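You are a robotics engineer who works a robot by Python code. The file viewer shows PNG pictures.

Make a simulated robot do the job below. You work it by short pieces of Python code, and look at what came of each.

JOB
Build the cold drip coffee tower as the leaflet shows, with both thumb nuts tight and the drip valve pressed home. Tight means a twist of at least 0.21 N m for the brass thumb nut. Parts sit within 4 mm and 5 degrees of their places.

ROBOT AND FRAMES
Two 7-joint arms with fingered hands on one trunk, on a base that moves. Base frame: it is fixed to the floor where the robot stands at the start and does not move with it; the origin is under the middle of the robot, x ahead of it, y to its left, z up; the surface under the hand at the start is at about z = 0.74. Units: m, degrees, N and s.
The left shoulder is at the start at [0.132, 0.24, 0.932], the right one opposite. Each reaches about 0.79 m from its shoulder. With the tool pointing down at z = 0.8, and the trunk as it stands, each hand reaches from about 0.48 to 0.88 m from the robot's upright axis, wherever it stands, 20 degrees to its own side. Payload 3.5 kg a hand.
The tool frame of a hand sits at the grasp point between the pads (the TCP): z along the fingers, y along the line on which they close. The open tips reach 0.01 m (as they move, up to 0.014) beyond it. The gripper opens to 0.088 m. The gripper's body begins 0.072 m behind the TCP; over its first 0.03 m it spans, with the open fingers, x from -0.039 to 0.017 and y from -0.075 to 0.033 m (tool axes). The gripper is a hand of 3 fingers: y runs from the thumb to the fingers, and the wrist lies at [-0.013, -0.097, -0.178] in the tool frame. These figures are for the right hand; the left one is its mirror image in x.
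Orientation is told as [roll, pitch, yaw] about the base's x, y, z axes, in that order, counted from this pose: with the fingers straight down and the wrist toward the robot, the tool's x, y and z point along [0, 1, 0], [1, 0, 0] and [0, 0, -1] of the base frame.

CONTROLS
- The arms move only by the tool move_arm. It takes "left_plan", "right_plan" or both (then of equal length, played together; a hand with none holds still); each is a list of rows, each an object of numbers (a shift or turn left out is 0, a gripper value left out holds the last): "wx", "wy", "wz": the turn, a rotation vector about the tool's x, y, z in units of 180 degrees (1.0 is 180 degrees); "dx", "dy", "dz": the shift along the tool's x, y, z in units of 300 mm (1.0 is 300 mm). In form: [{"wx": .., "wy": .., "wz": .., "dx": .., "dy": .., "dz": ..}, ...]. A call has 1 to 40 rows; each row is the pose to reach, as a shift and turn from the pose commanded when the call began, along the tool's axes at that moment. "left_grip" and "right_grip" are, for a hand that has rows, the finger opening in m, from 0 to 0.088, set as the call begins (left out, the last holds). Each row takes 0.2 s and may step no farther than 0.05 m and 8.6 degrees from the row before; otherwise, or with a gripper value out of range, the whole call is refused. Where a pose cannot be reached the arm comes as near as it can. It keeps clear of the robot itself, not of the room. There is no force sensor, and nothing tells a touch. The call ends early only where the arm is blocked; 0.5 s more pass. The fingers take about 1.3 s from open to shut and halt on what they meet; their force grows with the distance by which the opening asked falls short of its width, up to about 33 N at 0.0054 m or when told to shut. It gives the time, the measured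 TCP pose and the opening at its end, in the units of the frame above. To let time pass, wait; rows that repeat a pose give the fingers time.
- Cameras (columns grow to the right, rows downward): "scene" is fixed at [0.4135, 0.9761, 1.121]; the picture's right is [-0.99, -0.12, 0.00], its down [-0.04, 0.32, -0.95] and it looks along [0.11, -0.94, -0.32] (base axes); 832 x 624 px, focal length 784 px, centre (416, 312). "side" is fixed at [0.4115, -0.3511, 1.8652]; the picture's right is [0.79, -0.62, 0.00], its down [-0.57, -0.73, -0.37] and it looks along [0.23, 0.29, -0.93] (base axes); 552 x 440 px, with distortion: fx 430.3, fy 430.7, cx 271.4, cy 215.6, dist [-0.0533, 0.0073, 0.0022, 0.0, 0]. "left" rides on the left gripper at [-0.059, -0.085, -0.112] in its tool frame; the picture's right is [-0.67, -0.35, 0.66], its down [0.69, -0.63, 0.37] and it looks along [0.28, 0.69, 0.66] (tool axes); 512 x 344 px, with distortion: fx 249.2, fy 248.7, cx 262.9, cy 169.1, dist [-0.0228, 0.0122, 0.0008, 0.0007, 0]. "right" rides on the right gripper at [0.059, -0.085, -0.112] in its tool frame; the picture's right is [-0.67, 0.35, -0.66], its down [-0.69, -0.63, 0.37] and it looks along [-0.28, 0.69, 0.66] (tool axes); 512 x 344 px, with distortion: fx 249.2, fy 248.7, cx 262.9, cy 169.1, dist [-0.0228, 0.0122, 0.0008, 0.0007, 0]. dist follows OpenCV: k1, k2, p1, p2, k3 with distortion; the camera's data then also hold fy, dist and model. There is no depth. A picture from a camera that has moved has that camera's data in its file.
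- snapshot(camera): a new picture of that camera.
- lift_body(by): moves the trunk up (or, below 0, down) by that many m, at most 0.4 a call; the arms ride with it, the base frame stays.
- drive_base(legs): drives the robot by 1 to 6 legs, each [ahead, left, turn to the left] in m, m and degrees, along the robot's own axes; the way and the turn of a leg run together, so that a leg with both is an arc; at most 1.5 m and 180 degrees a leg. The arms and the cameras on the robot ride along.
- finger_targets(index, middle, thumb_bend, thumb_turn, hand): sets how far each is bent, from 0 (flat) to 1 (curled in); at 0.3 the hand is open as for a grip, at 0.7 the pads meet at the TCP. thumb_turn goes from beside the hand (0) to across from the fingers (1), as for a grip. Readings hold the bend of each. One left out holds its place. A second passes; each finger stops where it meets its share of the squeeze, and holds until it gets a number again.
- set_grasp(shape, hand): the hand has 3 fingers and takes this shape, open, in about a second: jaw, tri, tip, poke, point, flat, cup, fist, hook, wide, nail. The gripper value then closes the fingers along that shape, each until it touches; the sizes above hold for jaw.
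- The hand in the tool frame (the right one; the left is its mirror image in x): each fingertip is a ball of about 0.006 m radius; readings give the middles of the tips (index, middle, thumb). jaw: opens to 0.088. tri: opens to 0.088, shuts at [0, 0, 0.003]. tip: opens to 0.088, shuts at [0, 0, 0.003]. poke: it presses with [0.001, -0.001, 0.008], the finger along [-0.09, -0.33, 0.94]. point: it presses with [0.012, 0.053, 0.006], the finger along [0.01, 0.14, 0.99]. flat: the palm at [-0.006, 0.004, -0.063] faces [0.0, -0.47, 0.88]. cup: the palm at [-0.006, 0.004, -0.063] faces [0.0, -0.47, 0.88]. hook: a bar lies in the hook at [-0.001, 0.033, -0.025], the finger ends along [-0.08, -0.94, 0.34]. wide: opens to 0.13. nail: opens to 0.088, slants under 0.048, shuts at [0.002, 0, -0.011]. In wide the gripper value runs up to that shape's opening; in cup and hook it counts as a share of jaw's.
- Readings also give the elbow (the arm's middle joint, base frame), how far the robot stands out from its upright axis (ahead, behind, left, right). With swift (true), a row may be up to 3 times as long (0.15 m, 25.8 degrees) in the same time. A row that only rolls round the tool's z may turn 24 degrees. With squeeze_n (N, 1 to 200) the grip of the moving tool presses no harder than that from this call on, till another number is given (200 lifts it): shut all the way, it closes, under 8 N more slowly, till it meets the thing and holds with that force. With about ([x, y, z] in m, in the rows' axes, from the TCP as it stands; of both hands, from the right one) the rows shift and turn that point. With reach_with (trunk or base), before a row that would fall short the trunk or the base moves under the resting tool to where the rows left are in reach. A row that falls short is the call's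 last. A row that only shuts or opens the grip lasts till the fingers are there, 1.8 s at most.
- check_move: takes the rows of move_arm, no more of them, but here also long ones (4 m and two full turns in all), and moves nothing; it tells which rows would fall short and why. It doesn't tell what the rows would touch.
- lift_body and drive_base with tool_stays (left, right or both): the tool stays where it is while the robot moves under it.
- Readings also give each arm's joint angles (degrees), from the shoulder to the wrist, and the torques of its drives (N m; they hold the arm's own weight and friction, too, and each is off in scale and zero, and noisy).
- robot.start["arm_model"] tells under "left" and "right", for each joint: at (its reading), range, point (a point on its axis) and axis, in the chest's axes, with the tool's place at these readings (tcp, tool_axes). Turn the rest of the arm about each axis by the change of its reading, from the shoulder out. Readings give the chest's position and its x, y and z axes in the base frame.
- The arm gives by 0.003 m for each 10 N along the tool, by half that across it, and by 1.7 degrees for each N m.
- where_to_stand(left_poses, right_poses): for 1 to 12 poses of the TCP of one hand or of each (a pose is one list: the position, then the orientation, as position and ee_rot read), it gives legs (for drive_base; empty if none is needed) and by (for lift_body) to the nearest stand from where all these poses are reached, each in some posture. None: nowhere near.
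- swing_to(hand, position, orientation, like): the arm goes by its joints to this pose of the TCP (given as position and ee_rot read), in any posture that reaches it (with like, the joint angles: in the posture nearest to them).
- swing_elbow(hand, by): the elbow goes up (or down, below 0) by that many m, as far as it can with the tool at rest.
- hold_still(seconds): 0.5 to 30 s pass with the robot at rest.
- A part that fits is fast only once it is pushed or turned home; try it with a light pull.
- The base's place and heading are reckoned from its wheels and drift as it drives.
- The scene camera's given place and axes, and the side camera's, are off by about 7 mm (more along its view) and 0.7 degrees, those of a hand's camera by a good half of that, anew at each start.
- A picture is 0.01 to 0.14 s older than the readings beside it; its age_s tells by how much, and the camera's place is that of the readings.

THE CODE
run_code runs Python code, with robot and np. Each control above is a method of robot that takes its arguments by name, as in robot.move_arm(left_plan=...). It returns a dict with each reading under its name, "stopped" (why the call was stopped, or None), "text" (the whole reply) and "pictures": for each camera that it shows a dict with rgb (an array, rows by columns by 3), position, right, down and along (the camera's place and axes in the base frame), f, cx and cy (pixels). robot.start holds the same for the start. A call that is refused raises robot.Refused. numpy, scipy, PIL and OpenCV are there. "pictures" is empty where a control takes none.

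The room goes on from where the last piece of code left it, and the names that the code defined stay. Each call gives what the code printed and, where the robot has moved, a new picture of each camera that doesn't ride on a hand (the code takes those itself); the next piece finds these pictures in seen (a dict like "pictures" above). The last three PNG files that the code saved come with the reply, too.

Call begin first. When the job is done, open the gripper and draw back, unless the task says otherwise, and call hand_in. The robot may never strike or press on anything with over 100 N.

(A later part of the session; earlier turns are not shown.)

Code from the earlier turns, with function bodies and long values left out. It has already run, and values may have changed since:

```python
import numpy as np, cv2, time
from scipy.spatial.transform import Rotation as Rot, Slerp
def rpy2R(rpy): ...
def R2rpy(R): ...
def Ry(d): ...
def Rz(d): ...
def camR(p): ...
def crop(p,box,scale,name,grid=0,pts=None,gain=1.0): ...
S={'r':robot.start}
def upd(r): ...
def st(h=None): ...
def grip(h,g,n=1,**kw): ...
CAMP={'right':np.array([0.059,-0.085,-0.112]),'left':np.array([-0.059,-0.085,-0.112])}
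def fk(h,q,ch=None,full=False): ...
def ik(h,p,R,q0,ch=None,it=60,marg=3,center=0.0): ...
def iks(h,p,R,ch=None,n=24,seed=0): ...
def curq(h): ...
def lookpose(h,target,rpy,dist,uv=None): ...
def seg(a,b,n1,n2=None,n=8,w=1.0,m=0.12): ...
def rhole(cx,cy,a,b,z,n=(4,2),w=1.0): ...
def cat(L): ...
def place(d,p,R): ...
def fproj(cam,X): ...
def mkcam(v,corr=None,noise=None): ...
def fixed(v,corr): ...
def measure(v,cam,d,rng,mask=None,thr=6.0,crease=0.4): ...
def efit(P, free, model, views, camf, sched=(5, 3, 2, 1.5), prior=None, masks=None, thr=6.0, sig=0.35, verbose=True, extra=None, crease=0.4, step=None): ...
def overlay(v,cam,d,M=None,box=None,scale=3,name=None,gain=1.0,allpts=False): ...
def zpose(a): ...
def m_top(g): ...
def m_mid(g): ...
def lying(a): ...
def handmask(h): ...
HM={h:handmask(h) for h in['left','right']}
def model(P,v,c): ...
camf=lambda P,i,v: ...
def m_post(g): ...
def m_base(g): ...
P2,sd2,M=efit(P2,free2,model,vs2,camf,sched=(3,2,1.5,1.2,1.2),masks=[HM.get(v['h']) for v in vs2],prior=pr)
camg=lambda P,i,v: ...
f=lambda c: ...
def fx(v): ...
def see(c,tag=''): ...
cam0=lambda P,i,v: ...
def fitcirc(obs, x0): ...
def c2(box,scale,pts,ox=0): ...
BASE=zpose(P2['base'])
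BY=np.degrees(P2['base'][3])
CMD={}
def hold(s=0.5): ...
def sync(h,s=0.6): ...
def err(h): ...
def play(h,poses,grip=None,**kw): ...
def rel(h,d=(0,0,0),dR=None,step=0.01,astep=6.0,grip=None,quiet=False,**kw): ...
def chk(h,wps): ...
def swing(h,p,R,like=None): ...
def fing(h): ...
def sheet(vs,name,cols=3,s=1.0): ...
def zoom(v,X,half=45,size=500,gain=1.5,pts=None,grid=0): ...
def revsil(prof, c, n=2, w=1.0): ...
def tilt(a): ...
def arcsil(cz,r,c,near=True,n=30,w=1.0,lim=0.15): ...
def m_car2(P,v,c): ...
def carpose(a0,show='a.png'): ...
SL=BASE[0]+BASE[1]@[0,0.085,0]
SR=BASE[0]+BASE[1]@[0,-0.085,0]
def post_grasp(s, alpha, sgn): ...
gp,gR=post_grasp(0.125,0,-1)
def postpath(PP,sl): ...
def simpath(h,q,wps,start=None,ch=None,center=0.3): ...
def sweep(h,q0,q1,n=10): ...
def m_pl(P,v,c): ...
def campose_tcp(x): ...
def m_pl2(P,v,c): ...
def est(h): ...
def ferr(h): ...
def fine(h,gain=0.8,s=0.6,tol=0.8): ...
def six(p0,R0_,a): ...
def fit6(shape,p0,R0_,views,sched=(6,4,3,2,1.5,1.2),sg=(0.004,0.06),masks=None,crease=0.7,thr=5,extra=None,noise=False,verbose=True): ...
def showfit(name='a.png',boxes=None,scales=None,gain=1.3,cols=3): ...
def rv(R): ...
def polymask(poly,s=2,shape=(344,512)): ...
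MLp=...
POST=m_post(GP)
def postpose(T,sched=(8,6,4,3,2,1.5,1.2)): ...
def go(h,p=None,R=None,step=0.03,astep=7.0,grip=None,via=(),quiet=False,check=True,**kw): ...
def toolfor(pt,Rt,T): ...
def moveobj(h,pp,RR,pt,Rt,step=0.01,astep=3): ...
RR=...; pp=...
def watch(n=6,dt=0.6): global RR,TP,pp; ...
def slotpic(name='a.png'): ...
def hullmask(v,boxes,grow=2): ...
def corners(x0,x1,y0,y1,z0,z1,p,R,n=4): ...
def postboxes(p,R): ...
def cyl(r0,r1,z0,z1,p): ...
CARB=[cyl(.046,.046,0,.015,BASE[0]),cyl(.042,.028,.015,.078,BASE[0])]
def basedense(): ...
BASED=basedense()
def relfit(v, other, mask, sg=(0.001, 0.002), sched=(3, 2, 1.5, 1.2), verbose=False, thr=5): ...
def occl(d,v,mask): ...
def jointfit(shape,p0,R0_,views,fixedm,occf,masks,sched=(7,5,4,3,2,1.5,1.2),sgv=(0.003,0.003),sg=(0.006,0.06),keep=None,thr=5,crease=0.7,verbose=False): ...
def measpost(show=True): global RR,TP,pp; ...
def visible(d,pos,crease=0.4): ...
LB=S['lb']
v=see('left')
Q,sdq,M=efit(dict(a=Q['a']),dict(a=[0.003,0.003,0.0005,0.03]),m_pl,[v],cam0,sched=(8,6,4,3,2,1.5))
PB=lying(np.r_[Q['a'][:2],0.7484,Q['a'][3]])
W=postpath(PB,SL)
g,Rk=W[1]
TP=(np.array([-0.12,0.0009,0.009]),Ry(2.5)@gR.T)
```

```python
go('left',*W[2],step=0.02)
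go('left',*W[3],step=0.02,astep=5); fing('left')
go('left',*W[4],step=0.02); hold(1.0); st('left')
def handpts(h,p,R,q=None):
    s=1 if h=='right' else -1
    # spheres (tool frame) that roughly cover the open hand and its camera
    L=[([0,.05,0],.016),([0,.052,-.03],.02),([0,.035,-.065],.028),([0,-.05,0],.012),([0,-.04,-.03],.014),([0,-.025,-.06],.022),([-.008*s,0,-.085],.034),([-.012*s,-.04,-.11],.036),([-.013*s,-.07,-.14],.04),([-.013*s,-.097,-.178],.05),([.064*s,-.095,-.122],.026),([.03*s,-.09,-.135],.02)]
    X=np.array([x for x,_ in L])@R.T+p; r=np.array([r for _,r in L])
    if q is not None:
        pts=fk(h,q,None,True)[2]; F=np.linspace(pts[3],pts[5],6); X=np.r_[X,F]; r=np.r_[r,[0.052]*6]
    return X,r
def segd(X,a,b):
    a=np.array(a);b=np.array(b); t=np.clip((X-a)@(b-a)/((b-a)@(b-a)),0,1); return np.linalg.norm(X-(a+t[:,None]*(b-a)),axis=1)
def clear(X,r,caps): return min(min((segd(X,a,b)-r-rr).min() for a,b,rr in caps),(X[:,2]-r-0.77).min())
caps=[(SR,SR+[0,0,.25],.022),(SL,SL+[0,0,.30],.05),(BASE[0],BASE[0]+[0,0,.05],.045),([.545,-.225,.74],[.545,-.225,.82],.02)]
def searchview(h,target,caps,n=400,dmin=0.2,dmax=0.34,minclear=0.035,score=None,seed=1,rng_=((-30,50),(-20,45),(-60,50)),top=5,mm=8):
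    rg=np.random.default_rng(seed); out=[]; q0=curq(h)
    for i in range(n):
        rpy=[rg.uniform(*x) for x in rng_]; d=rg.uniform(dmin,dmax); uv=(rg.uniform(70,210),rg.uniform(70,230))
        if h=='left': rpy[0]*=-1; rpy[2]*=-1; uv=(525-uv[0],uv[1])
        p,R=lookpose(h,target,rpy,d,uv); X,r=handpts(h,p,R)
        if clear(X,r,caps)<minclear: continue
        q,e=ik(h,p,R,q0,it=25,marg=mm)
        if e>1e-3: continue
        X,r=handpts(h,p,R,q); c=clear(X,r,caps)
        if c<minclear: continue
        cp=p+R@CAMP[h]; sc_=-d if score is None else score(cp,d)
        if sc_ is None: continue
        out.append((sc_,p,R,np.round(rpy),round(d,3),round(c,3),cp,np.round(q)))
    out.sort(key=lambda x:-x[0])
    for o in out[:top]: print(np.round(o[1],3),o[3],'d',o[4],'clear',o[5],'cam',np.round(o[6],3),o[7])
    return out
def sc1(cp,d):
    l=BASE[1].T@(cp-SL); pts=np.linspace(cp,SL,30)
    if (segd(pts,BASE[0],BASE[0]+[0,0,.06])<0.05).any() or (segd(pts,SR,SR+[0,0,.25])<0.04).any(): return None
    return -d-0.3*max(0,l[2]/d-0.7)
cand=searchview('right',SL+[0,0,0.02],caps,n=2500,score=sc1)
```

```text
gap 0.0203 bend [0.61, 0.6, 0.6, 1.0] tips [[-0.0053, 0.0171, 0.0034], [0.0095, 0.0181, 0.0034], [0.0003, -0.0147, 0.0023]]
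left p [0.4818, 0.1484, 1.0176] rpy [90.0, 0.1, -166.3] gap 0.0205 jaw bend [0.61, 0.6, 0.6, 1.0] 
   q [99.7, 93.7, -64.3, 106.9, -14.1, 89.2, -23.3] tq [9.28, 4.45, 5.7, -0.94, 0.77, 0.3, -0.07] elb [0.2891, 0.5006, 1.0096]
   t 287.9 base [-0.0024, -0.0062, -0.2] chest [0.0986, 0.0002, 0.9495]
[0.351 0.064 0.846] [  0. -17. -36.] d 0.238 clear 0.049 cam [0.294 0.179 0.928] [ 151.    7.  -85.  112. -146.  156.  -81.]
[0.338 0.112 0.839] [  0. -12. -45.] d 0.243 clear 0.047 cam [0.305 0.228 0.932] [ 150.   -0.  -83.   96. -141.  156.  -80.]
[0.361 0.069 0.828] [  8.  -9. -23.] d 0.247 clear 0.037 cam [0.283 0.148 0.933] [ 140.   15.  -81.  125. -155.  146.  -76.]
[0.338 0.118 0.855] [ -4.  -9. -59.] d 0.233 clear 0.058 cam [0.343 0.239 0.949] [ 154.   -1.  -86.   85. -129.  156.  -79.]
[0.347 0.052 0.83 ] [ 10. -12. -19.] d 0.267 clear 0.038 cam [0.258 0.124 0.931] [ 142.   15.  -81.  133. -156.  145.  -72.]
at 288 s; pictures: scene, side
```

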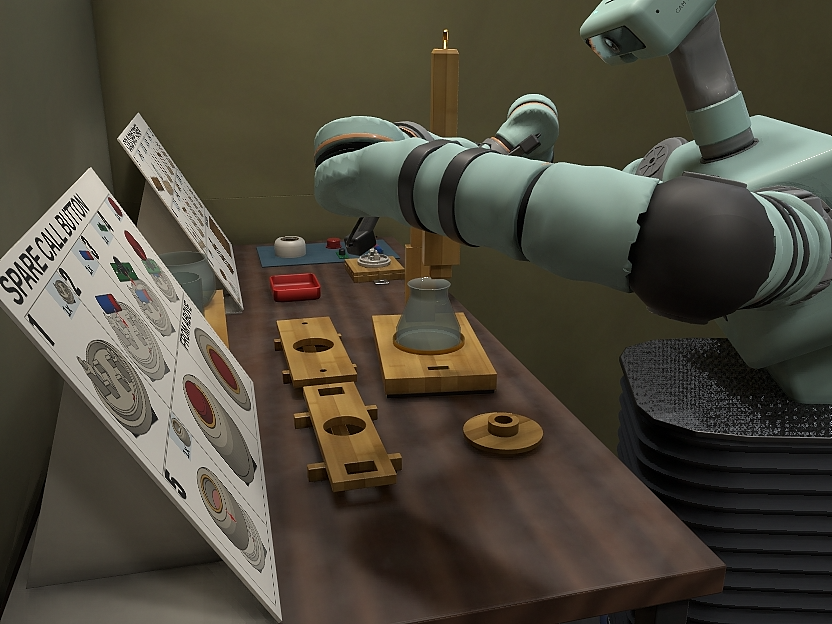

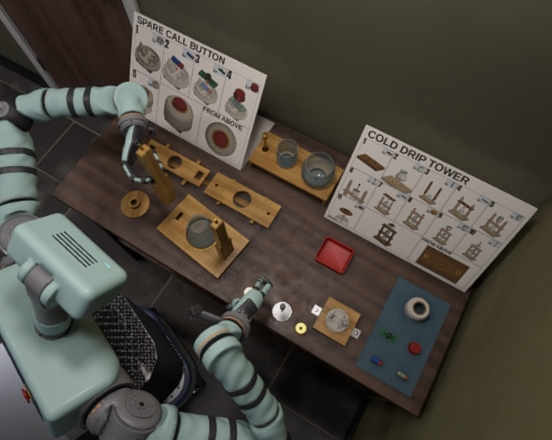

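```python
SLOT=SL; o=watch(3); m=o.mean(0)
Rmean=BASE[1]@Rot.from_rotvec(np.radians(m[3:])).as_matrix(); pmean=SLOT+BASE[1]@m[:3]/1000+Rmean@[0,0,0.018]+LB
moveobj('left',pmean,Rmean,SLOT+[0,0,0.10],BASE[1]); rel('left',[0,0,-0.076],step=0.01); hold(0.8); st('left')
OCC=postboxes(SR,BASE[1])
def measpost(show=True):
    global pp,RR,TP
    pe,Re,vl=est('left'); pp,RR=fit6(POST,pe+Re@TP[0],Re@TP[1],[vl],masks=[MLp],sched=(7,5,3,2,1.5,1.2),verbose=False); TP=(Re.T@(pp-pe),Re.T@RR)
    raw=BASE[1].T@(pp+RR@[0,0,-0.018]-SLOT)*1000
    C=camR(vl); vl2=fixed(vl,np.r_[C.T@LB,0,0,0])
    pp,RR=jointfit(POST,pp+LB,RR,[vl2],place(BASED,*BASE),lambda p,R: postboxes(p,R)+CARB+OCC,[MLp],keep=lambda X:X[:,2]>BASE[0][2]+0.001,sgv=(0.0012,0.003),sched=(6,4,3,2,1.5,1.2))
    t=BASE[1].T@(pp+RR@[0,0,-0.018]-SLOT)*1000; Q=S['fit']['Q']; S['lb']=LB+C@Q['n#0'][:3]
    print('tenon',np.round(t,1),'raw',np.round(raw,1),'rot',rv(BASE[1].T@RR),'tool',np.round(TP[0]*1000,1),'corrL',np.round(S['lb']*1000,1),'sd',np.round(S['fit']['sd']['a'][:3]*1000,1))
    if show:
        cam=cam0(Q,0,vl2); sheet([overlay(vl2,cam,cat([place(BASED,*BASE),place(POST,pp,RR)]),box=(380,0,512,110),scale=6,gain=1.4),crop(vl,None,1.6,None,gain=1.4)],'a.png')
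    return np.r_[t,rv(BASE[1].T@RR)]
o=[]
for i in range(4): hold(0.6); o.append(measpost(i==3))
```

```text
gap 0.0205 tenon [  1.8  -4.1 110. ] rot [-1.37 -0.29  0.97] tool [-121.6    0.3    6.9] [0.76 1.4  0.2 ] dz -0.4
gap 0.0205 tenon [  1.8  -4.  110. ] rot [-1.37 -0.29  0.99] tool [-121.6    0.3    6.8] [0.78 1.4  0.2 ] dz -0.4
gap 0.0205 tenon [  1.8  -4.  110. ] rot [-1.36 -0.29  0.99] tool [-121.6    0.3    6.8] [0.78 1.39 0.21] dz -0.4
left p [0.481, 0.1486, 0.9143] rpy [88.6, -0.1, -167.3] gap 0.0181 jaw bend [0.59, 0.65, 0.61, 0.95] 
   q [89.7, 90.3, -69.6, 107.9, -19.6, 89.3, -35.8] tq [9.5, 5.97, 5.75, -0.21, 0.78, 0.41, -0.07] elb [0.2976, 0.5002, 0.9835]
   t 293.6 base [-0.0024, -0.0062, -0.2] chest [0.0981, 0.0001, 0.9508]
tenon [-3.1  2.4  7.9] raw [-2.1 -0.5  7.5] rot [ 2.2  -1.96  1.68] tool [-120.7    2.9    5.9] corrL [-2.5  1.1 -0.6] sd [1.  1.1 0.7]
tenon [-3.7  3.6  9.2] raw [-2.1  2.   9.5] rot [ 1.56 -1.01  3.76] tool [-118.8    3.1    3.5] corrL [-2.2  1.4 -0.5] sd [0.7 1.  0.6]
tenon [-3.1  4.1  8.9] raw [-0.3  1.9  9.2] rot [ 1.67 -2.73 -0.08] tool [-119.1    1.9    3.4] corrL [-2.8  1.  -0.7] sd [0.9 1.3 1. ]
tenon [-5.1  3.   8. ] raw [-1.8  1.6  8.6] rot [ 0.31 -0.73 -0.26] tool [-119.7    2.9    3.6] corrL [-2.7  1.  -0.6] sd [0.7 1.1 0.8]
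at 296 s; pictures: scene, side, a.png
```

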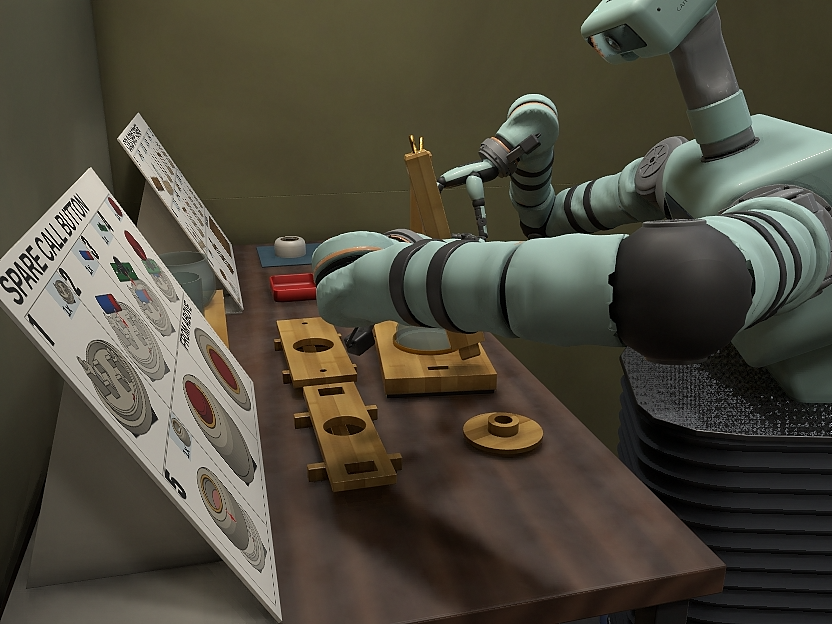

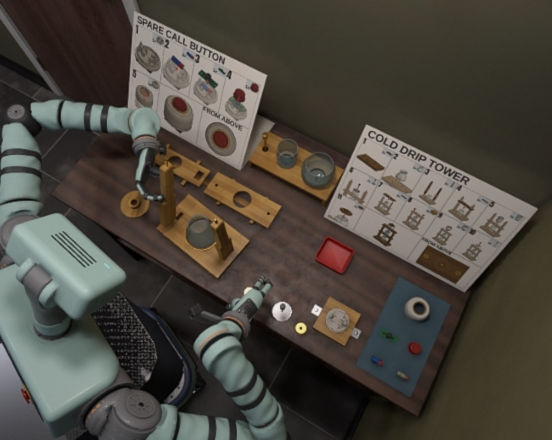

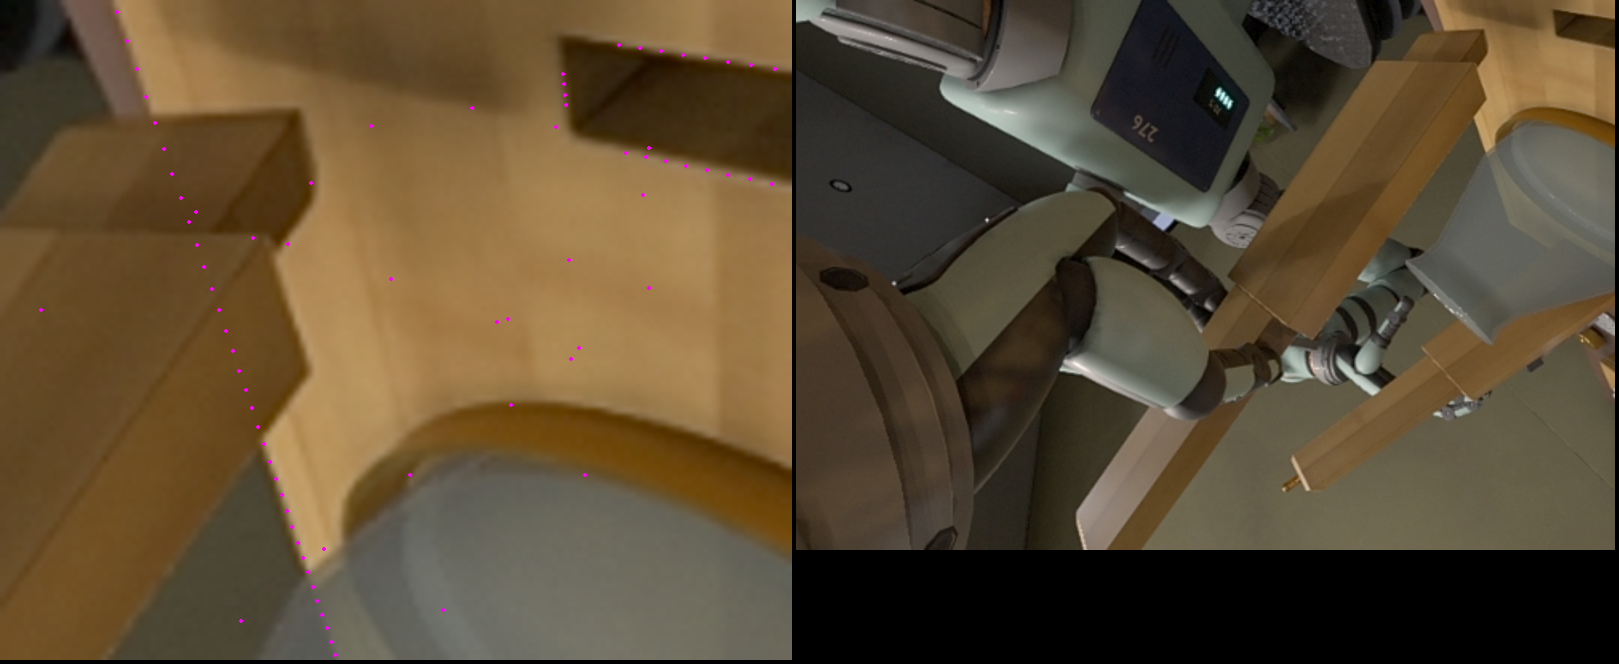

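```python
fing('left')
pe,Re,vl=est('left')
best=None
for ang in [-12,-15,-18]:
    T1=Rz(ang)@Ry(1)@gR.T; T0=np.array([0,0,0.003])-T1@[0,0,0.12]
    p_,R_=fit6(POST,pe+Re@T0,Re@T1,[vl],masks=[MLp],sched=(10,8,6,4,3,2,1.5,1.2),sg=(0.006,0.1))
    print(ang,BASE[1].T@(p_+R_@[0,0,-0.018]-SLOT)*1000,rv(BASE[1].T@R_),Re.T@(p_+R_@[0,0,.12]-pe)*1000)
    if ang==-15: best=(p_,R_); showfit(boxes=[(0,0,512,344)])
```

```text
gap 0.0189 bend [0.6, 0.63, 0.6, 1.0] tips [[-0.0008, 0.0172, 0.0029], [0.0086, 0.0143, 0.002], [-0.003, -0.0146, 0.0018]]
n 75 med|r| 0.134 inl 0.96
-12 [-35.9638  -1.0247  12.6955] [ 0.84 15.19  1.18] [-0.3722  0.6734  4.7245]
n 75 med|r| 0.14 inl 0.95
-15 [-35.968   -1.0201  12.7095] [ 0.85 15.19  1.19] [-0.3573  0.6808  4.7333]
n 75 med|r| 0.148 inl 0.95
-18 [-36.0055  -1.0572  12.7041] [ 0.84 15.2   1.21] [-0.367   0.7001  4.7462]
at 296 s; pictures: a.png
```

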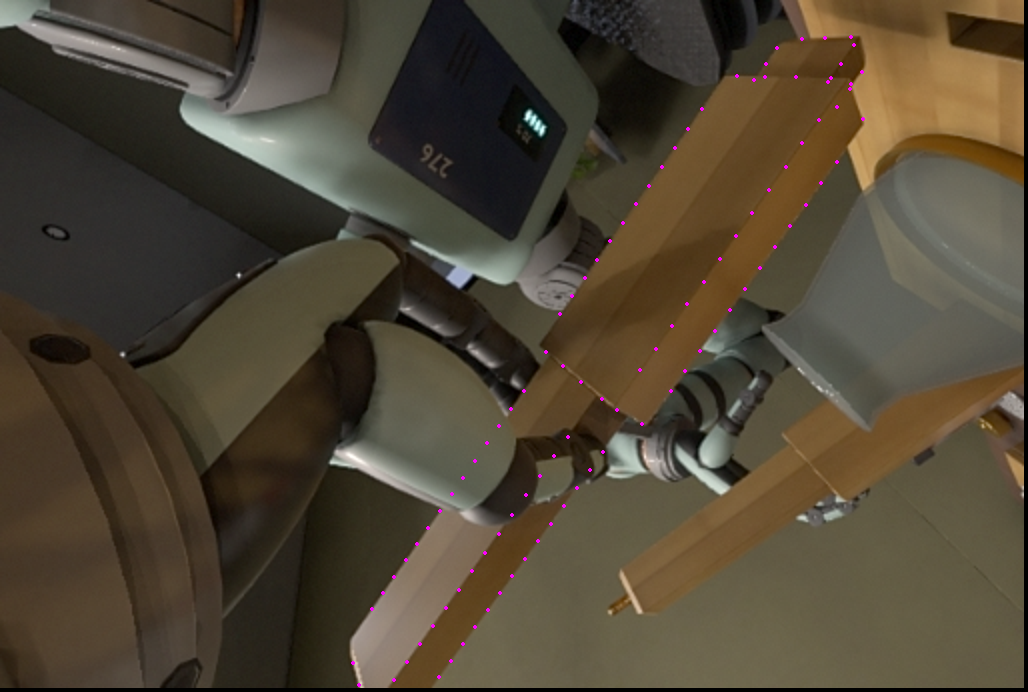

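```python
TP=(Re.T@(best[0]-pe),Re.T@best[1])
def track(v,pe,Re,T,angs=(0,-4,4,-9,9,15,-15)):
    # robust in-hand fit from several starts
    res=[]
    for a in angs:
        gpt=T[0]+T[1]@[0,0,0.12]; T1=Rz(a)@T[1]; T0=gpt-T1@[0,0,0.12]
        p_,R_=fit6(POST,pe+Re@T0,Re@T1,[v],masks=[MLp],sched=(8,6,4,3,2,1.5,1.2),sg=(0.006,0.1),verbose=False)
        d=place(POST,p_,R_); n=len(measure(v,mkcam(v),d,0.8,MLp,4,0.7)[0]); res.append((n,p_,R_))
        if n>=55: break
    return max(res,key=lambda x:x[0])
def watch(n=6,dt=0.6):
    global TP,pp,RR
    out=[]
    for i in range(n):
        if dt: hold(dt)
        pe,Re,v=est('left'); k,pp,RR=track(v,pe,Re,TP); TP=(Re.T@(pp-pe),Re.T@RR)
        t=BASE[1].T@(pp+LB+RR@[0,0,-0.018]-SLOT)*1000; out.append(np.r_[t,rv(BASE[1].T@RR)])
        print('n',k,'gap',S['r']['left_finger_gap'],S['r']['left_bend'],'tenon',np.round(t,1),'rot',rv(BASE[1].T@RR),'grip pt',np.round((TP[0]+TP[1]@[0,0,.12])*1000,1))
    return np.array(out)
upd(robot.move_arm(left_plan=[{'dx':0.0}]*2,squeeze_n=15)); o=watch(4)
```

```text
n 85 gap 0.0227 [0.6, 0.6, 0.6, 1.0] tenon [-4.4  1.1  7.1] rot [0.98 1.14 2.07] grip pt [-0.1  0.5  4.7]
n 82 gap 0.0227 [0.6, 0.6, 0.6, 1.0] tenon [-4.6  1.4  7. ] rot [1.16 1.17 2.32] grip pt [-0.2  0.6  4.8]
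n 82 gap 0.0227 [0.6, 0.6, 0.6, 1.0] tenon [-4.6  1.4  7.1] rot [1.16 1.17 2.25] grip pt [-0.2  0.6  4.8]
n 75 gap 0.0218 [0.59, 0.6, 0.6, 1.0] tenon [-13.4   5.6   6.6] rot [3.09 4.79 2.89] grip pt [-1.3  0.5  5. ]
at 299 s; pictures: scene, side
```

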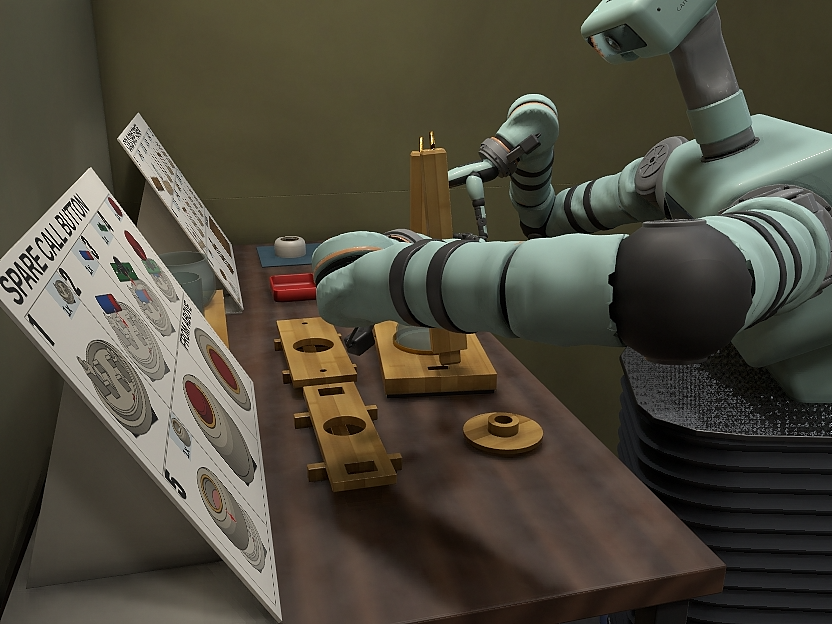

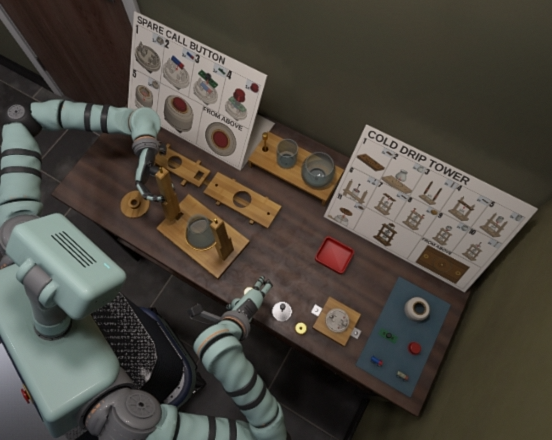

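```python
o=watch(3); print('9 N'); upd(robot.move_arm(left_plan=[{'dx':0.0}]*2,squeeze_n=9)); o=watch(8)
```

```text
n 78 gap 0.0218 [0.59, 0.6, 0.6, 1.0] tenon [-13.5   5.5   6.7] rot [3.05 4.83 2.88] grip pt [-1.2  0.5  5. ]
n 82 gap 0.0218 [0.59, 0.6, 0.6, 1.0] tenon [-12.2   5.6   6.7] rot [3.07 4.3  2.77] grip pt [-1.1  0.5  5. ]
n 81 gap 0.0218 [0.59, 0.6, 0.6, 1.0] tenon [-12.2   5.6   6.7] rot [3.07 4.28 2.71] grip pt [-1.1  0.5  5.1]
9 N
n 83 gap 0.0219 [0.59, 0.6, 0.6, 1.0] tenon [-7.1  3.2  6.7] rot [2.04 2.22 2.36] grip pt [-0.7  0.4  5.1]
n 82 gap 0.0219 [0.59, 0.6, 0.6, 1.0] tenon [-7.1  3.1  6.7] rot [2.   2.21 2.2 ] grip pt [-0.7  0.5  5.1]
n 83 gap 0.0219 [0.59, 0.6, 0.6, 1.0] tenon [-7.   3.1  6.7] rot [2.02 2.2  2.26] grip pt [-0.6  0.5  5.1]
n 82 gap 0.0227 [0.59, 0.6, 0.6, 1.0] tenon [-10.5   3.2   6.5] rot [2.15 3.62 2.33] grip pt [-1.   0.5  5.2]
n 82 gap 0.0227 [0.59, 0.6, 0.6, 1.0] tenon [-10.6   3.3   6.5] rot [2.13 3.68 2.27] grip pt [-1.1  0.5  5.1]
n 82 gap 0.0227 [0.59, 0.6, 0.6, 1.0] tenon [-10.6   3.3   6.5] rot [2.14 3.67 2.28] grip pt [-1.   0.5  5.1]
n 83 gap 0.0227 [0.59, 0.6, 0.6, 1.0] tenon [-10.6   3.3   6.5] rot [2.14 3.68 2.22] grip pt [-1.1  0.5  5.1]
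n 81 gap 0.0224 [0.59, 0.59, 0.6, 1.0] tenon [-10.8   3.6   6.6] rot [2.31 3.69 2.51] grip pt [-1.   0.6  5.2]
at 307 s; pictures: scene, side
```

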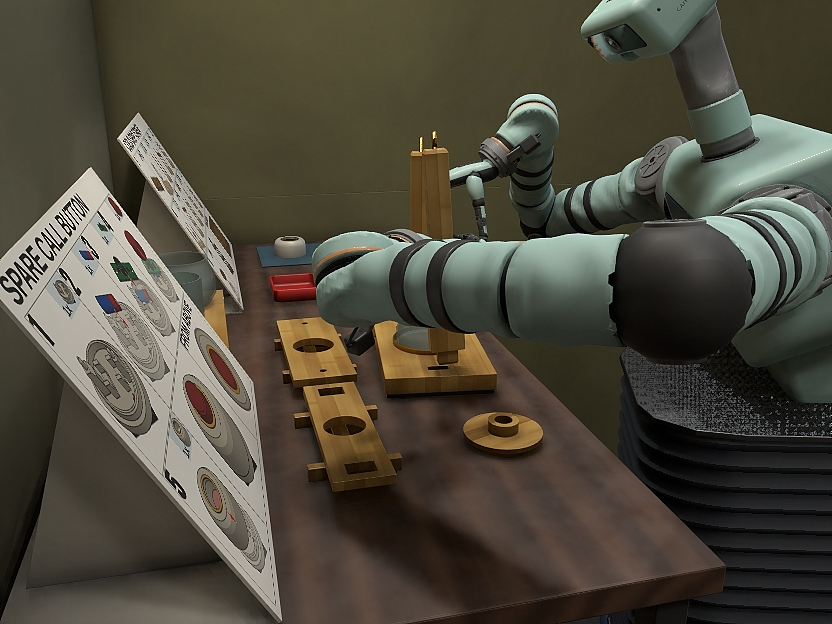

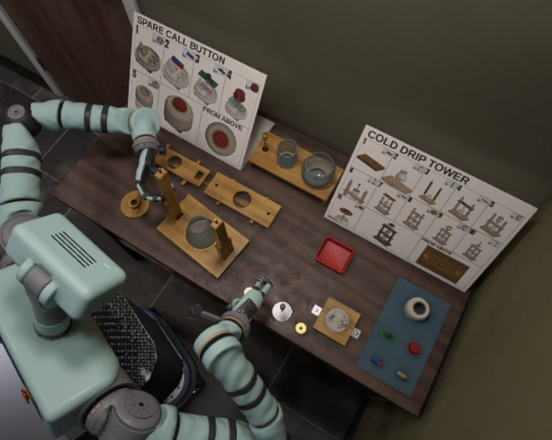

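```python
def measpost(show=True):
    global pp,RR,TP
    pe,Re,vl=est('left'); k,pp,RR=track(vl,pe,Re,TP); TP=(Re.T@(pp-pe),Re.T@RR)
    raw=BASE[1].T@(pp+LB+RR@[0,0,-0.018]-SLOT)*1000
    C=camR(vl); vl2=fixed(vl,np.r_[C.T@LB,0,0,0])
    pp,RR=jointfit(POST,pp+LB,RR,[vl2],place(BASED,*BASE),lambda p,R: postboxes(p,R)+CARB+OCC,[MLp],keep=lambda X:X[:,2]>BASE[0][2]+0.001,sgv=(0.0012,0.003),sched=(5,4,3,2,1.5,1.2))
    t=BASE[1].T@(pp+RR@[0,0,-0.018]-SLOT)*1000; Q=S['fit']['Q']; S['lb']=LB+C@Q['n#0'][:3]
    print('n',k,'tenon',np.round(t,1),'raw',np.round(raw,1),'rot',rv(BASE[1].T@RR),'grip pt',np.round((TP[0]+TP[1]@[0,0,.12])*1000,1),'corrL',np.round(S['lb']*1000,1))
    if show:
        cam=cam0(Q,0,vl2); sheet([overlay(vl2,cam,cat([place(BASED,*BASE),place(POST,pp,RR)]),box=(380,0,512,110),scale=6,gain=1.4),zoom(see('scene'),SLOT,40,660)],'a.png')
    return np.r_[t,rv(BASE[1].T@RR)]
m=measpost(False); LB=0.5*(LB+S['lb'])
moveobj('left',pp,RR,SLOT+[0,0,0.018+0.005],BASE[1],step=0.004,astep=2); hold(); m=measpost(False)
for k in range(4):
    if abs(m[0])<1.0 and abs(m[1])<0.8 and m[2]<3: break
    rel('left',BASE[1]@np.array([-m[0],-m[1],2.0-m[2]])/1000,quiet=True,step=0.02); hold(); m=measpost(False)
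m=measpost()
```

```text
n 78 tenon [-11.2   3.8   7.2] raw [-10.8   3.5   6.6] rot [2.28 3.74 2.53] grip pt [-1.   0.6  5.2] corrL [-2.7  1.1 -0.6]
n 82 tenon [0.5 5.  5.2] raw [-0.1  5.1  4.5] rot [1.68 0.03 0.35] grip pt [-1.   0.6  4.9] corrL [-1.9  1.2 -0.3]
n 81 tenon [ 1.4 -0.2  1.8] raw [ 1.3 -0.3  2. ] rot [ 1.69 -0.74  0.52] grip pt [-0.6  0.8  4.6] corrL [-2.5  1.  -1. ]
n 82 tenon [ 0.2 -0.7  2.3] raw [-0.5 -0.7  2.4] rot [ 1.64 -0.68  0.43] grip pt [-0.7  0.9  4.7] corrL [-1.9  1.1 -0.9]
n 82 tenon [ 0.1 -0.7  2.3] raw [-0.5 -0.7  2.4] rot [ 1.61 -0.66  0.44] grip pt [-0.7  0.9  4.7] corrL [-1.9  1.1 -1. ]
at 310 s; pictures: scene, side, a.png
```

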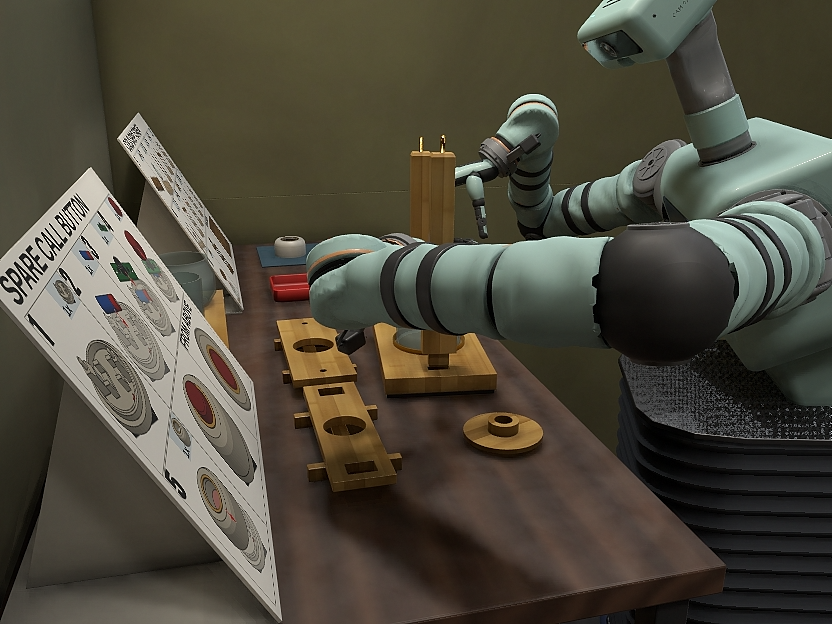

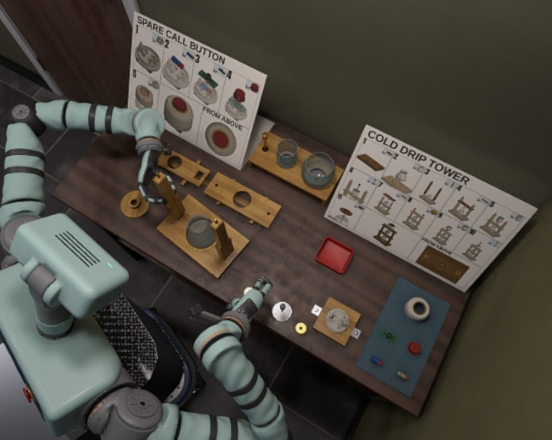

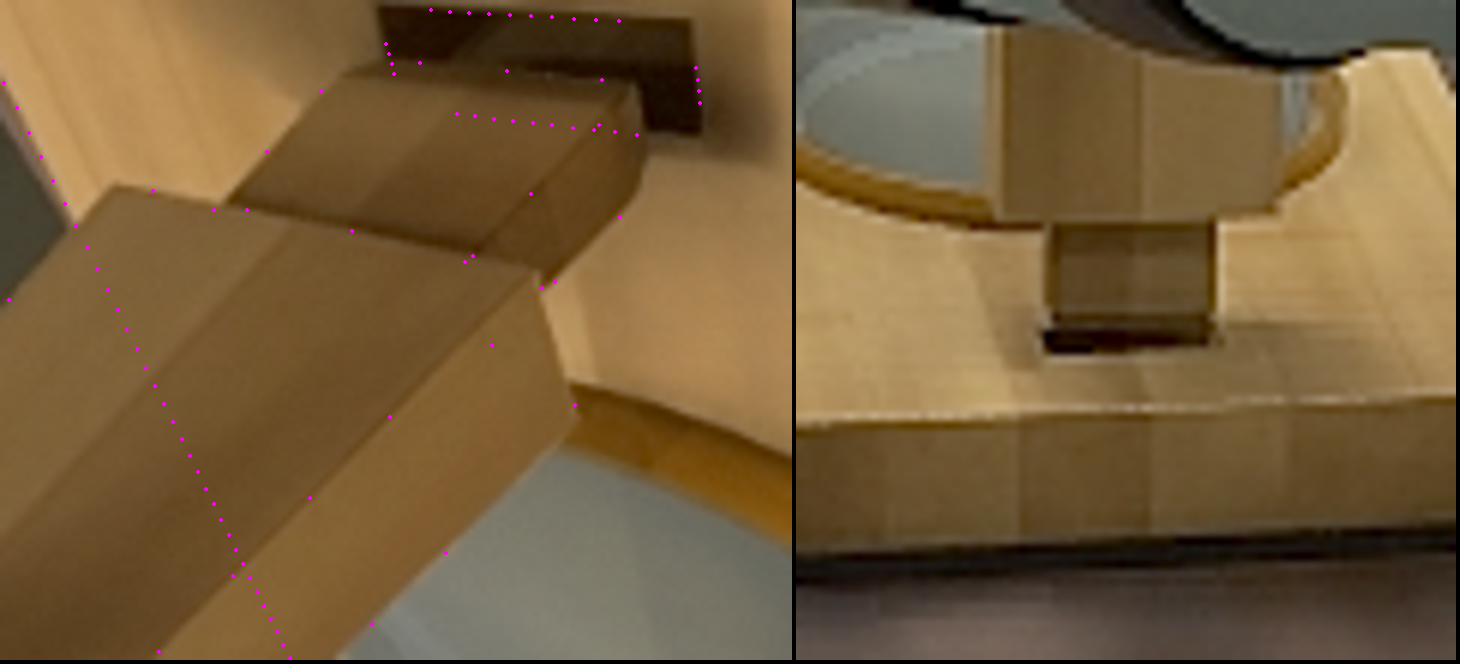

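```python
rel('left',BASE[1]@[0,0.0005,-0.0075],step=0.003,quiet=True); hold(); m=measpost(False)
if m[2]<-3:
    d=0.137*np.radians([-m[4],m[3]])
    rel('left',BASE[1]@[d[0],d[1],-0.002],step=0.002,quiet=True); hold(); m=measpost(False)
    rel('left',[0,0,-0.006],step=0.002,quiet=True); hold(); m=measpost(False)
    if m[2]<-10:
        d=0.137*np.radians([-m[4],m[3]])*0.7
        rel('left',BASE[1]@[d[0],d[1],-0.0205-m[2]/1000],step=0.002,quiet=True); hold()
m=measpost(); print(ferr('left'))
```

```text
n 79 tenon [-0.9  1.6 -6.3] raw [-0.8  1.6 -6.5] rot [ 1.76 -0.38  0.49] grip pt [-1.3  0.7  4.7] corrL [-2.6  1.  -0.6]
n 75 tenon [-0.3  0.3 -7.4] raw [-0.3  0.4 -7.3] rot [-0.07  0.07  0.43] grip pt [-0.7  0.6  4.9] corrL [-2.5  1.  -0.8]
n 73 tenon [  0.7   0.2 -13.1] raw [  0.3   0.5 -12.6] rot [ 0.02 -0.32  0.4 ] grip pt [-0.8  0.6  4.8] corrL [-2.2  0.9 -1.2]
n 72 tenon [ -0.7  -0.6 -17.8] raw [ -0.9   0.5 -18.4] rot [ 0.06 -0.24  0.55] grip pt [0.5 0.5 4.9] corrL [-2.2  0.2 -0.3]
(array([-1. , -0.9,  0.4]), array([0.3 , 0.03, 0.37]))
at 316 s; pictures: scene, side, a.png
```

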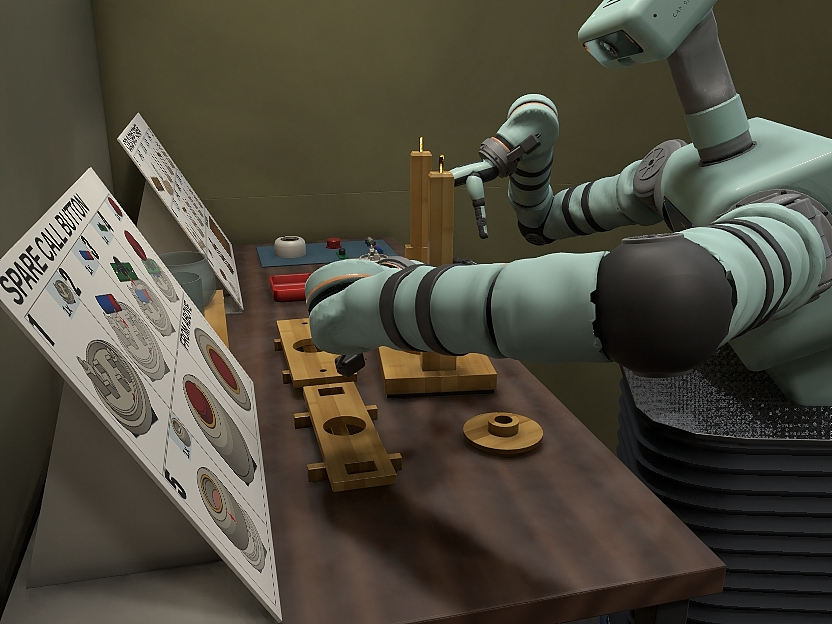

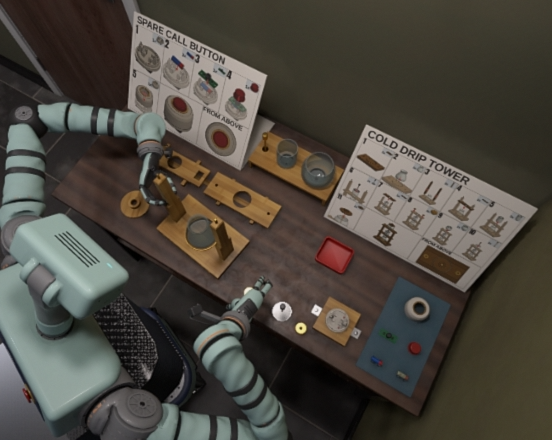

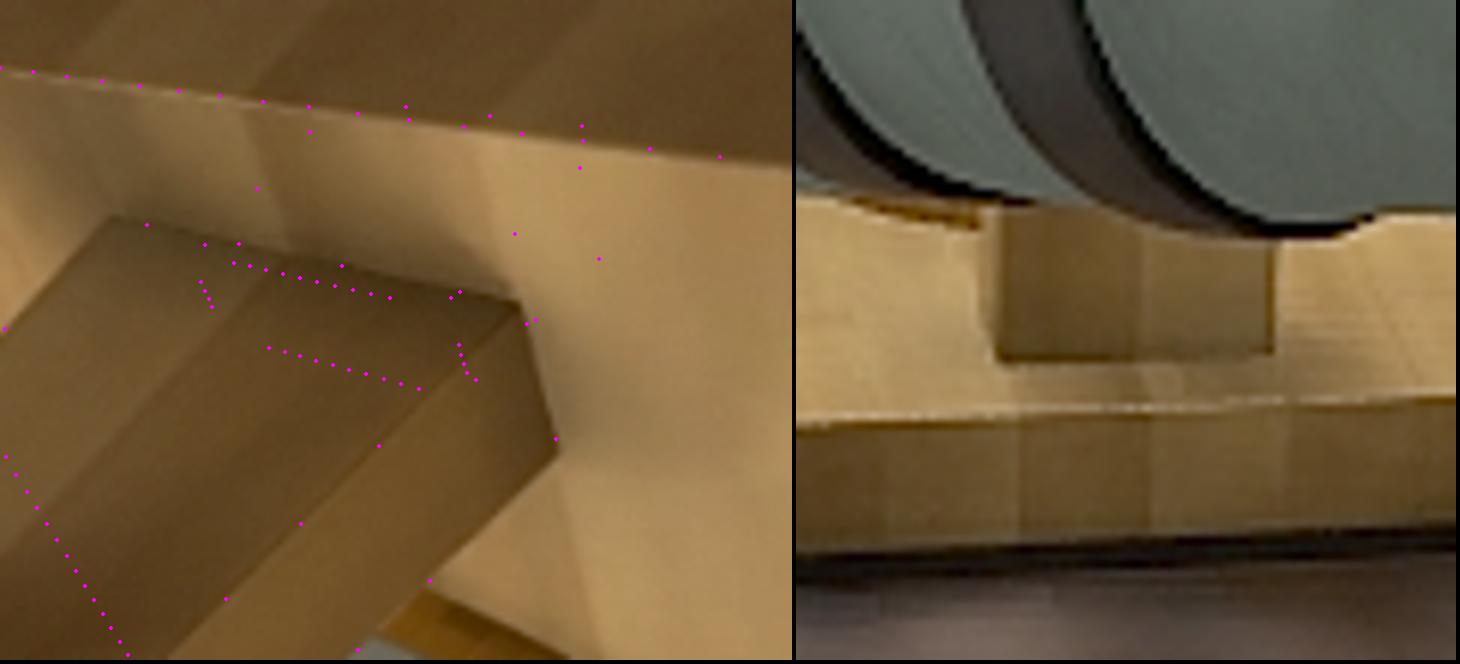

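```python
rel('left',[0,0,0.002],quiet=True); grip('left',0.05,n=6,squeeze_n=200); fing('left')
rel('left',BASE[1]@[0,0.035,0.012],step=0.008); rel('left',BASE[1]@[0,0.03,0.12],step=0.02)
go('left',np.array([0.46,0.29,1.03]),BASE[1]@gR)
go('left',np.array([0.45,0.40,0.96]),rpy2R([0,5,-30]),step=0.025); st('left')
vr=see('right'); s=see('scene'); sdv=see('side')
for sl in (SL,SR):
    p_,R_=jointfit(POST,sl,BASE[1],[vr,s,sdv],place(BASED,*BASE),lambda p,R: postboxes(SL,BASE[1])+postboxes(SR,BASE[1])+CARB,[HM['right'],None,None],keep=lambda X:X[:,2]>BASE[0][2]+0.001,sgv=(0.001,0.002),sched=(3,2.5,2,1.5,1.2))
    print(BASE[1].T@(p_-sl)*1000,rv(BASE[1].T@R_))
```

```text
gap 0.0495 bend [0.47, 0.47, 0.48, 1.0] tips [[-0.0046, 0.0309, 0.0032], [0.0092, 0.0317, 0.0033], [0.0001, -0.032, 0.0032]]
left p [0.4497, 0.4006, 0.96] rpy [0.1, 5.0, -30.1] gap 0.0497 jaw bend [0.47, 0.47, 0.48, 1.0] 
   q [61.3, 145.7, -36.7, 111.1, -45.6, 67.6, 128.1] tq [2.58, 7.47, 3.56, -3.8, 0.23, -0.07, -0.06] elb [0.0947, 0.4393, 1.1506]
   t 328.3 base [-0.0024, -0.0062, -0.2] chest [0.0992, -0.0001, 0.9472]
[0.6808 1.688  0.3567] [ 0.13 -0.13 -1.14]
[ 0.5336 -0.1684  0.8195] [ 0.41 -0.41  0.16]
at 328 s; pictures: scene, side
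```

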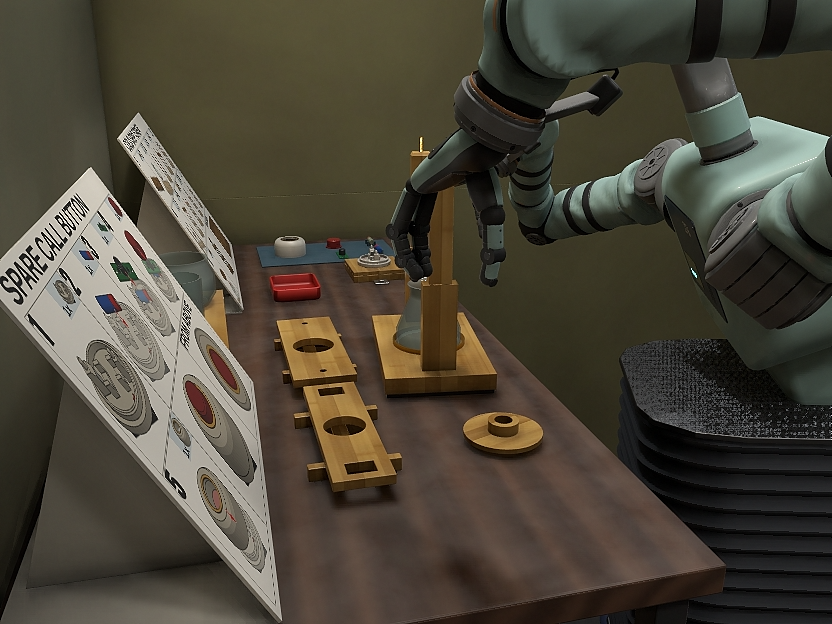

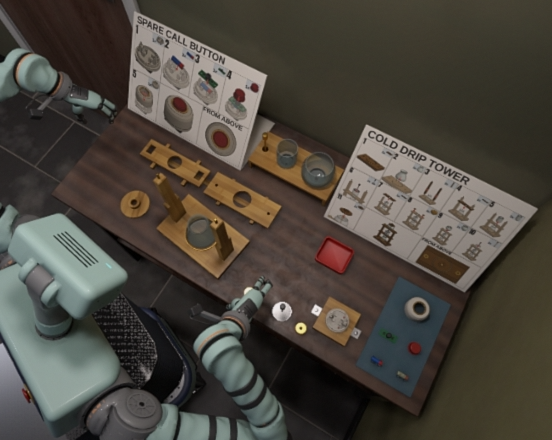

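```python
go('right',[0.50,-0.22,0.96],rpy2R([12,8,-10]),via=[(CMD['right'][0]+[0,-0.02,0.06],None)]); st('right')
MID=zpose(P2['mid']); MY=np.degrees(P2['mid'][3]); TOP=zpose(P2['top']); TY=np.degrees(P2['top'][3])
Rm0=rpy2R([0,0,MY]); Rm1=rpy2R([0,0,BY]); gm=MID[0]+[0,0,-0.002]; T0=BASE[0]
W=[(gm+[0,0,0.1],Rm0),(gm,Rm0),(gm+[-0.05,0,0.28],Rm0),(T0+[0,0,0.275],Rm1),(T0+[0,0,0.113],Rm1)]
for q in iks('left',*W[0],n=30):
    print(np.round(q))
    for x in simpath('left',q,W[1:]): print('    ',x)
print(robot.where_to_stand(left_poses=[list(map(float,np.r_[p,R2rpy(R)])) for p,R in W])['text'])
```

```text
right p [0.4996, -0.2191, 0.9607] rpy [12.2, 8.0, -10.1] gap 0.0829 jaw bend [0.3, 0.3, 0.33, 0.98] 
   q [93.0, 82.3, -21.7, 123.9, -136.1, 131.1, -149.4] tq [9.18, 4.66, 4.56, -1.26, -0.26, -0.19, 0.03] elb [0.3274, -0.4817, 0.9893]
   t 330.6 base [-0.0024, -0.0062, -0.2] chest [0.0986, -0.0002, 0.9501]
[-38. 126.  73. 116. 101. -87. 105.]
     ([-40, 131, 56, 119, 82, -70, 114], np.float64(0.0))
     ([1, 128, 61, 104, 135, -112, 101], np.float64(0.0))
     ([-13, 144, 84, 103, 132, -105, 120], np.float64(96.7))
     ([-33, 144, 84, 122, 110, -97, 134], np.float64(90.4))
[  80.   86.  -33.  123.  106. -118.  114.]
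     ([67, 83, -39, 126, 85, -104, 113], np.float64(0.0))
     ([130, 93, -59, 113, 141, -137, 120], np.float64(0.0))
     ([156, 58, -82, 106, 141, -123, 135], np.float64(0.0))
     ([141, 57, -90, 126, 116, -108, 146], np.float64(0.0))
[ 106.   94.  -67.  124. -140.  101. -132.]
     ([99, 91, -77, 127, -150, 88, -116], np.float64(0.0))
     ([145, 94, -77, 114, -135, 129, -158], np.float64(0.0))
     ([156, 59, -83, 106, -124, 123, -131], np.float64(0.0))
     ([142, 57, -91, 126, -132, 107, -103], np.float64(0.0))
[127.  95. -91. 125. 100. -93. 109.]
     ([110, 92, -90, 127, 80, -84, 116], np.float64(0.0))
     ([141, 94, -72, 113, 138, -131, 116], np.float64(0.0))
     ([156, 59, -83, 106, 141, -123, 134], np.float64(0.0))
     ([141, 57, -90, 126, 116, -108, 146], np.float64(0.0))
[ 130.   95.  -95.  125. -135.   92. -126.]
     ([115, 92, -97, 127, -147, 82, -111], np.float64(0.0))
     ([148, 95, -80, 114, -134, 127, -157], np.float64(0.0))
     ([156, 59, -83, 106, -124, 122, -131], np.float64(0.0))
     ([142, 57, -91, 126, -132, 107, -102], np.float64(0.0))
[-12. 131.  43. 117. 103. -75. 103.]
     ([-29, 135, 42, 119, 82, -64, 115], np.float64(0.0))
     ([8, 129, 53, 105, 136, -109, 99], np.float64(0.0))
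     ([-13, 144, 84, 103, 132, -105, 120], np.float64(96.4))
     ([-33, 144, 84, 122, 110, -97, 135], np.float64(90.1))
[  -6.  134.   35.  117. -116.   71. -117.]
     ([-24, 138, 35, 119, -131, 60, -96], np.float64(0.0))
     ([21, 134, 35, 105, -104, 99, -148], np.float64(0.0))
     ([-31, 144, 105, 105, -124, 117, -127], np.float64(94.9))
     ([-53, 144, 105, 123, -137, 110, -109], np.float64(89.2))
[ 99. -18.  58. 124.  72. 134.  90.]
     ([74, -19, 48, 126, 93, 129, 105], np.float64(0.0))
     ([139, -12, 69, 113, 41, 132, 81], np.float64(0.0))
     ([142, -20, 63, 82, 27, 161, 92], np.float64(93.6))
     ([66, -20, -8, 126, 62, 161, 115], np.float64(107.9))
[149. -20. 117. 124.  83.  76. 102.]
     ([143, -20, 131, 126, 105, 65, 95], np.float64(0.0))
     ([155, -15, 89, 114, 47, 108, 96], np.float64(0.0))
     ([142, -20, 63, 82, 27, 161, 92], np.float64(93.6))
     ([66, -20, -8, 126, 62, 161, 115], np.float64(107.9))
[149. -20. 117. 124. -55. -76. -36.]
     ([143, -20, 131, 126, -39, -65, -50], np.float64(0.0))
     ([156, -15, 90, 114, -65, -107, -16], np.float64(0.0))
     ([167, -20, 106, 79, -61, -126, 31], np.float64(96.1))
     ([167, -20, 143, 102, -78, -77, -7], np.float64(130.4))
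legs: []
by: 0.0
at 331 s; pictures: scene, side
```

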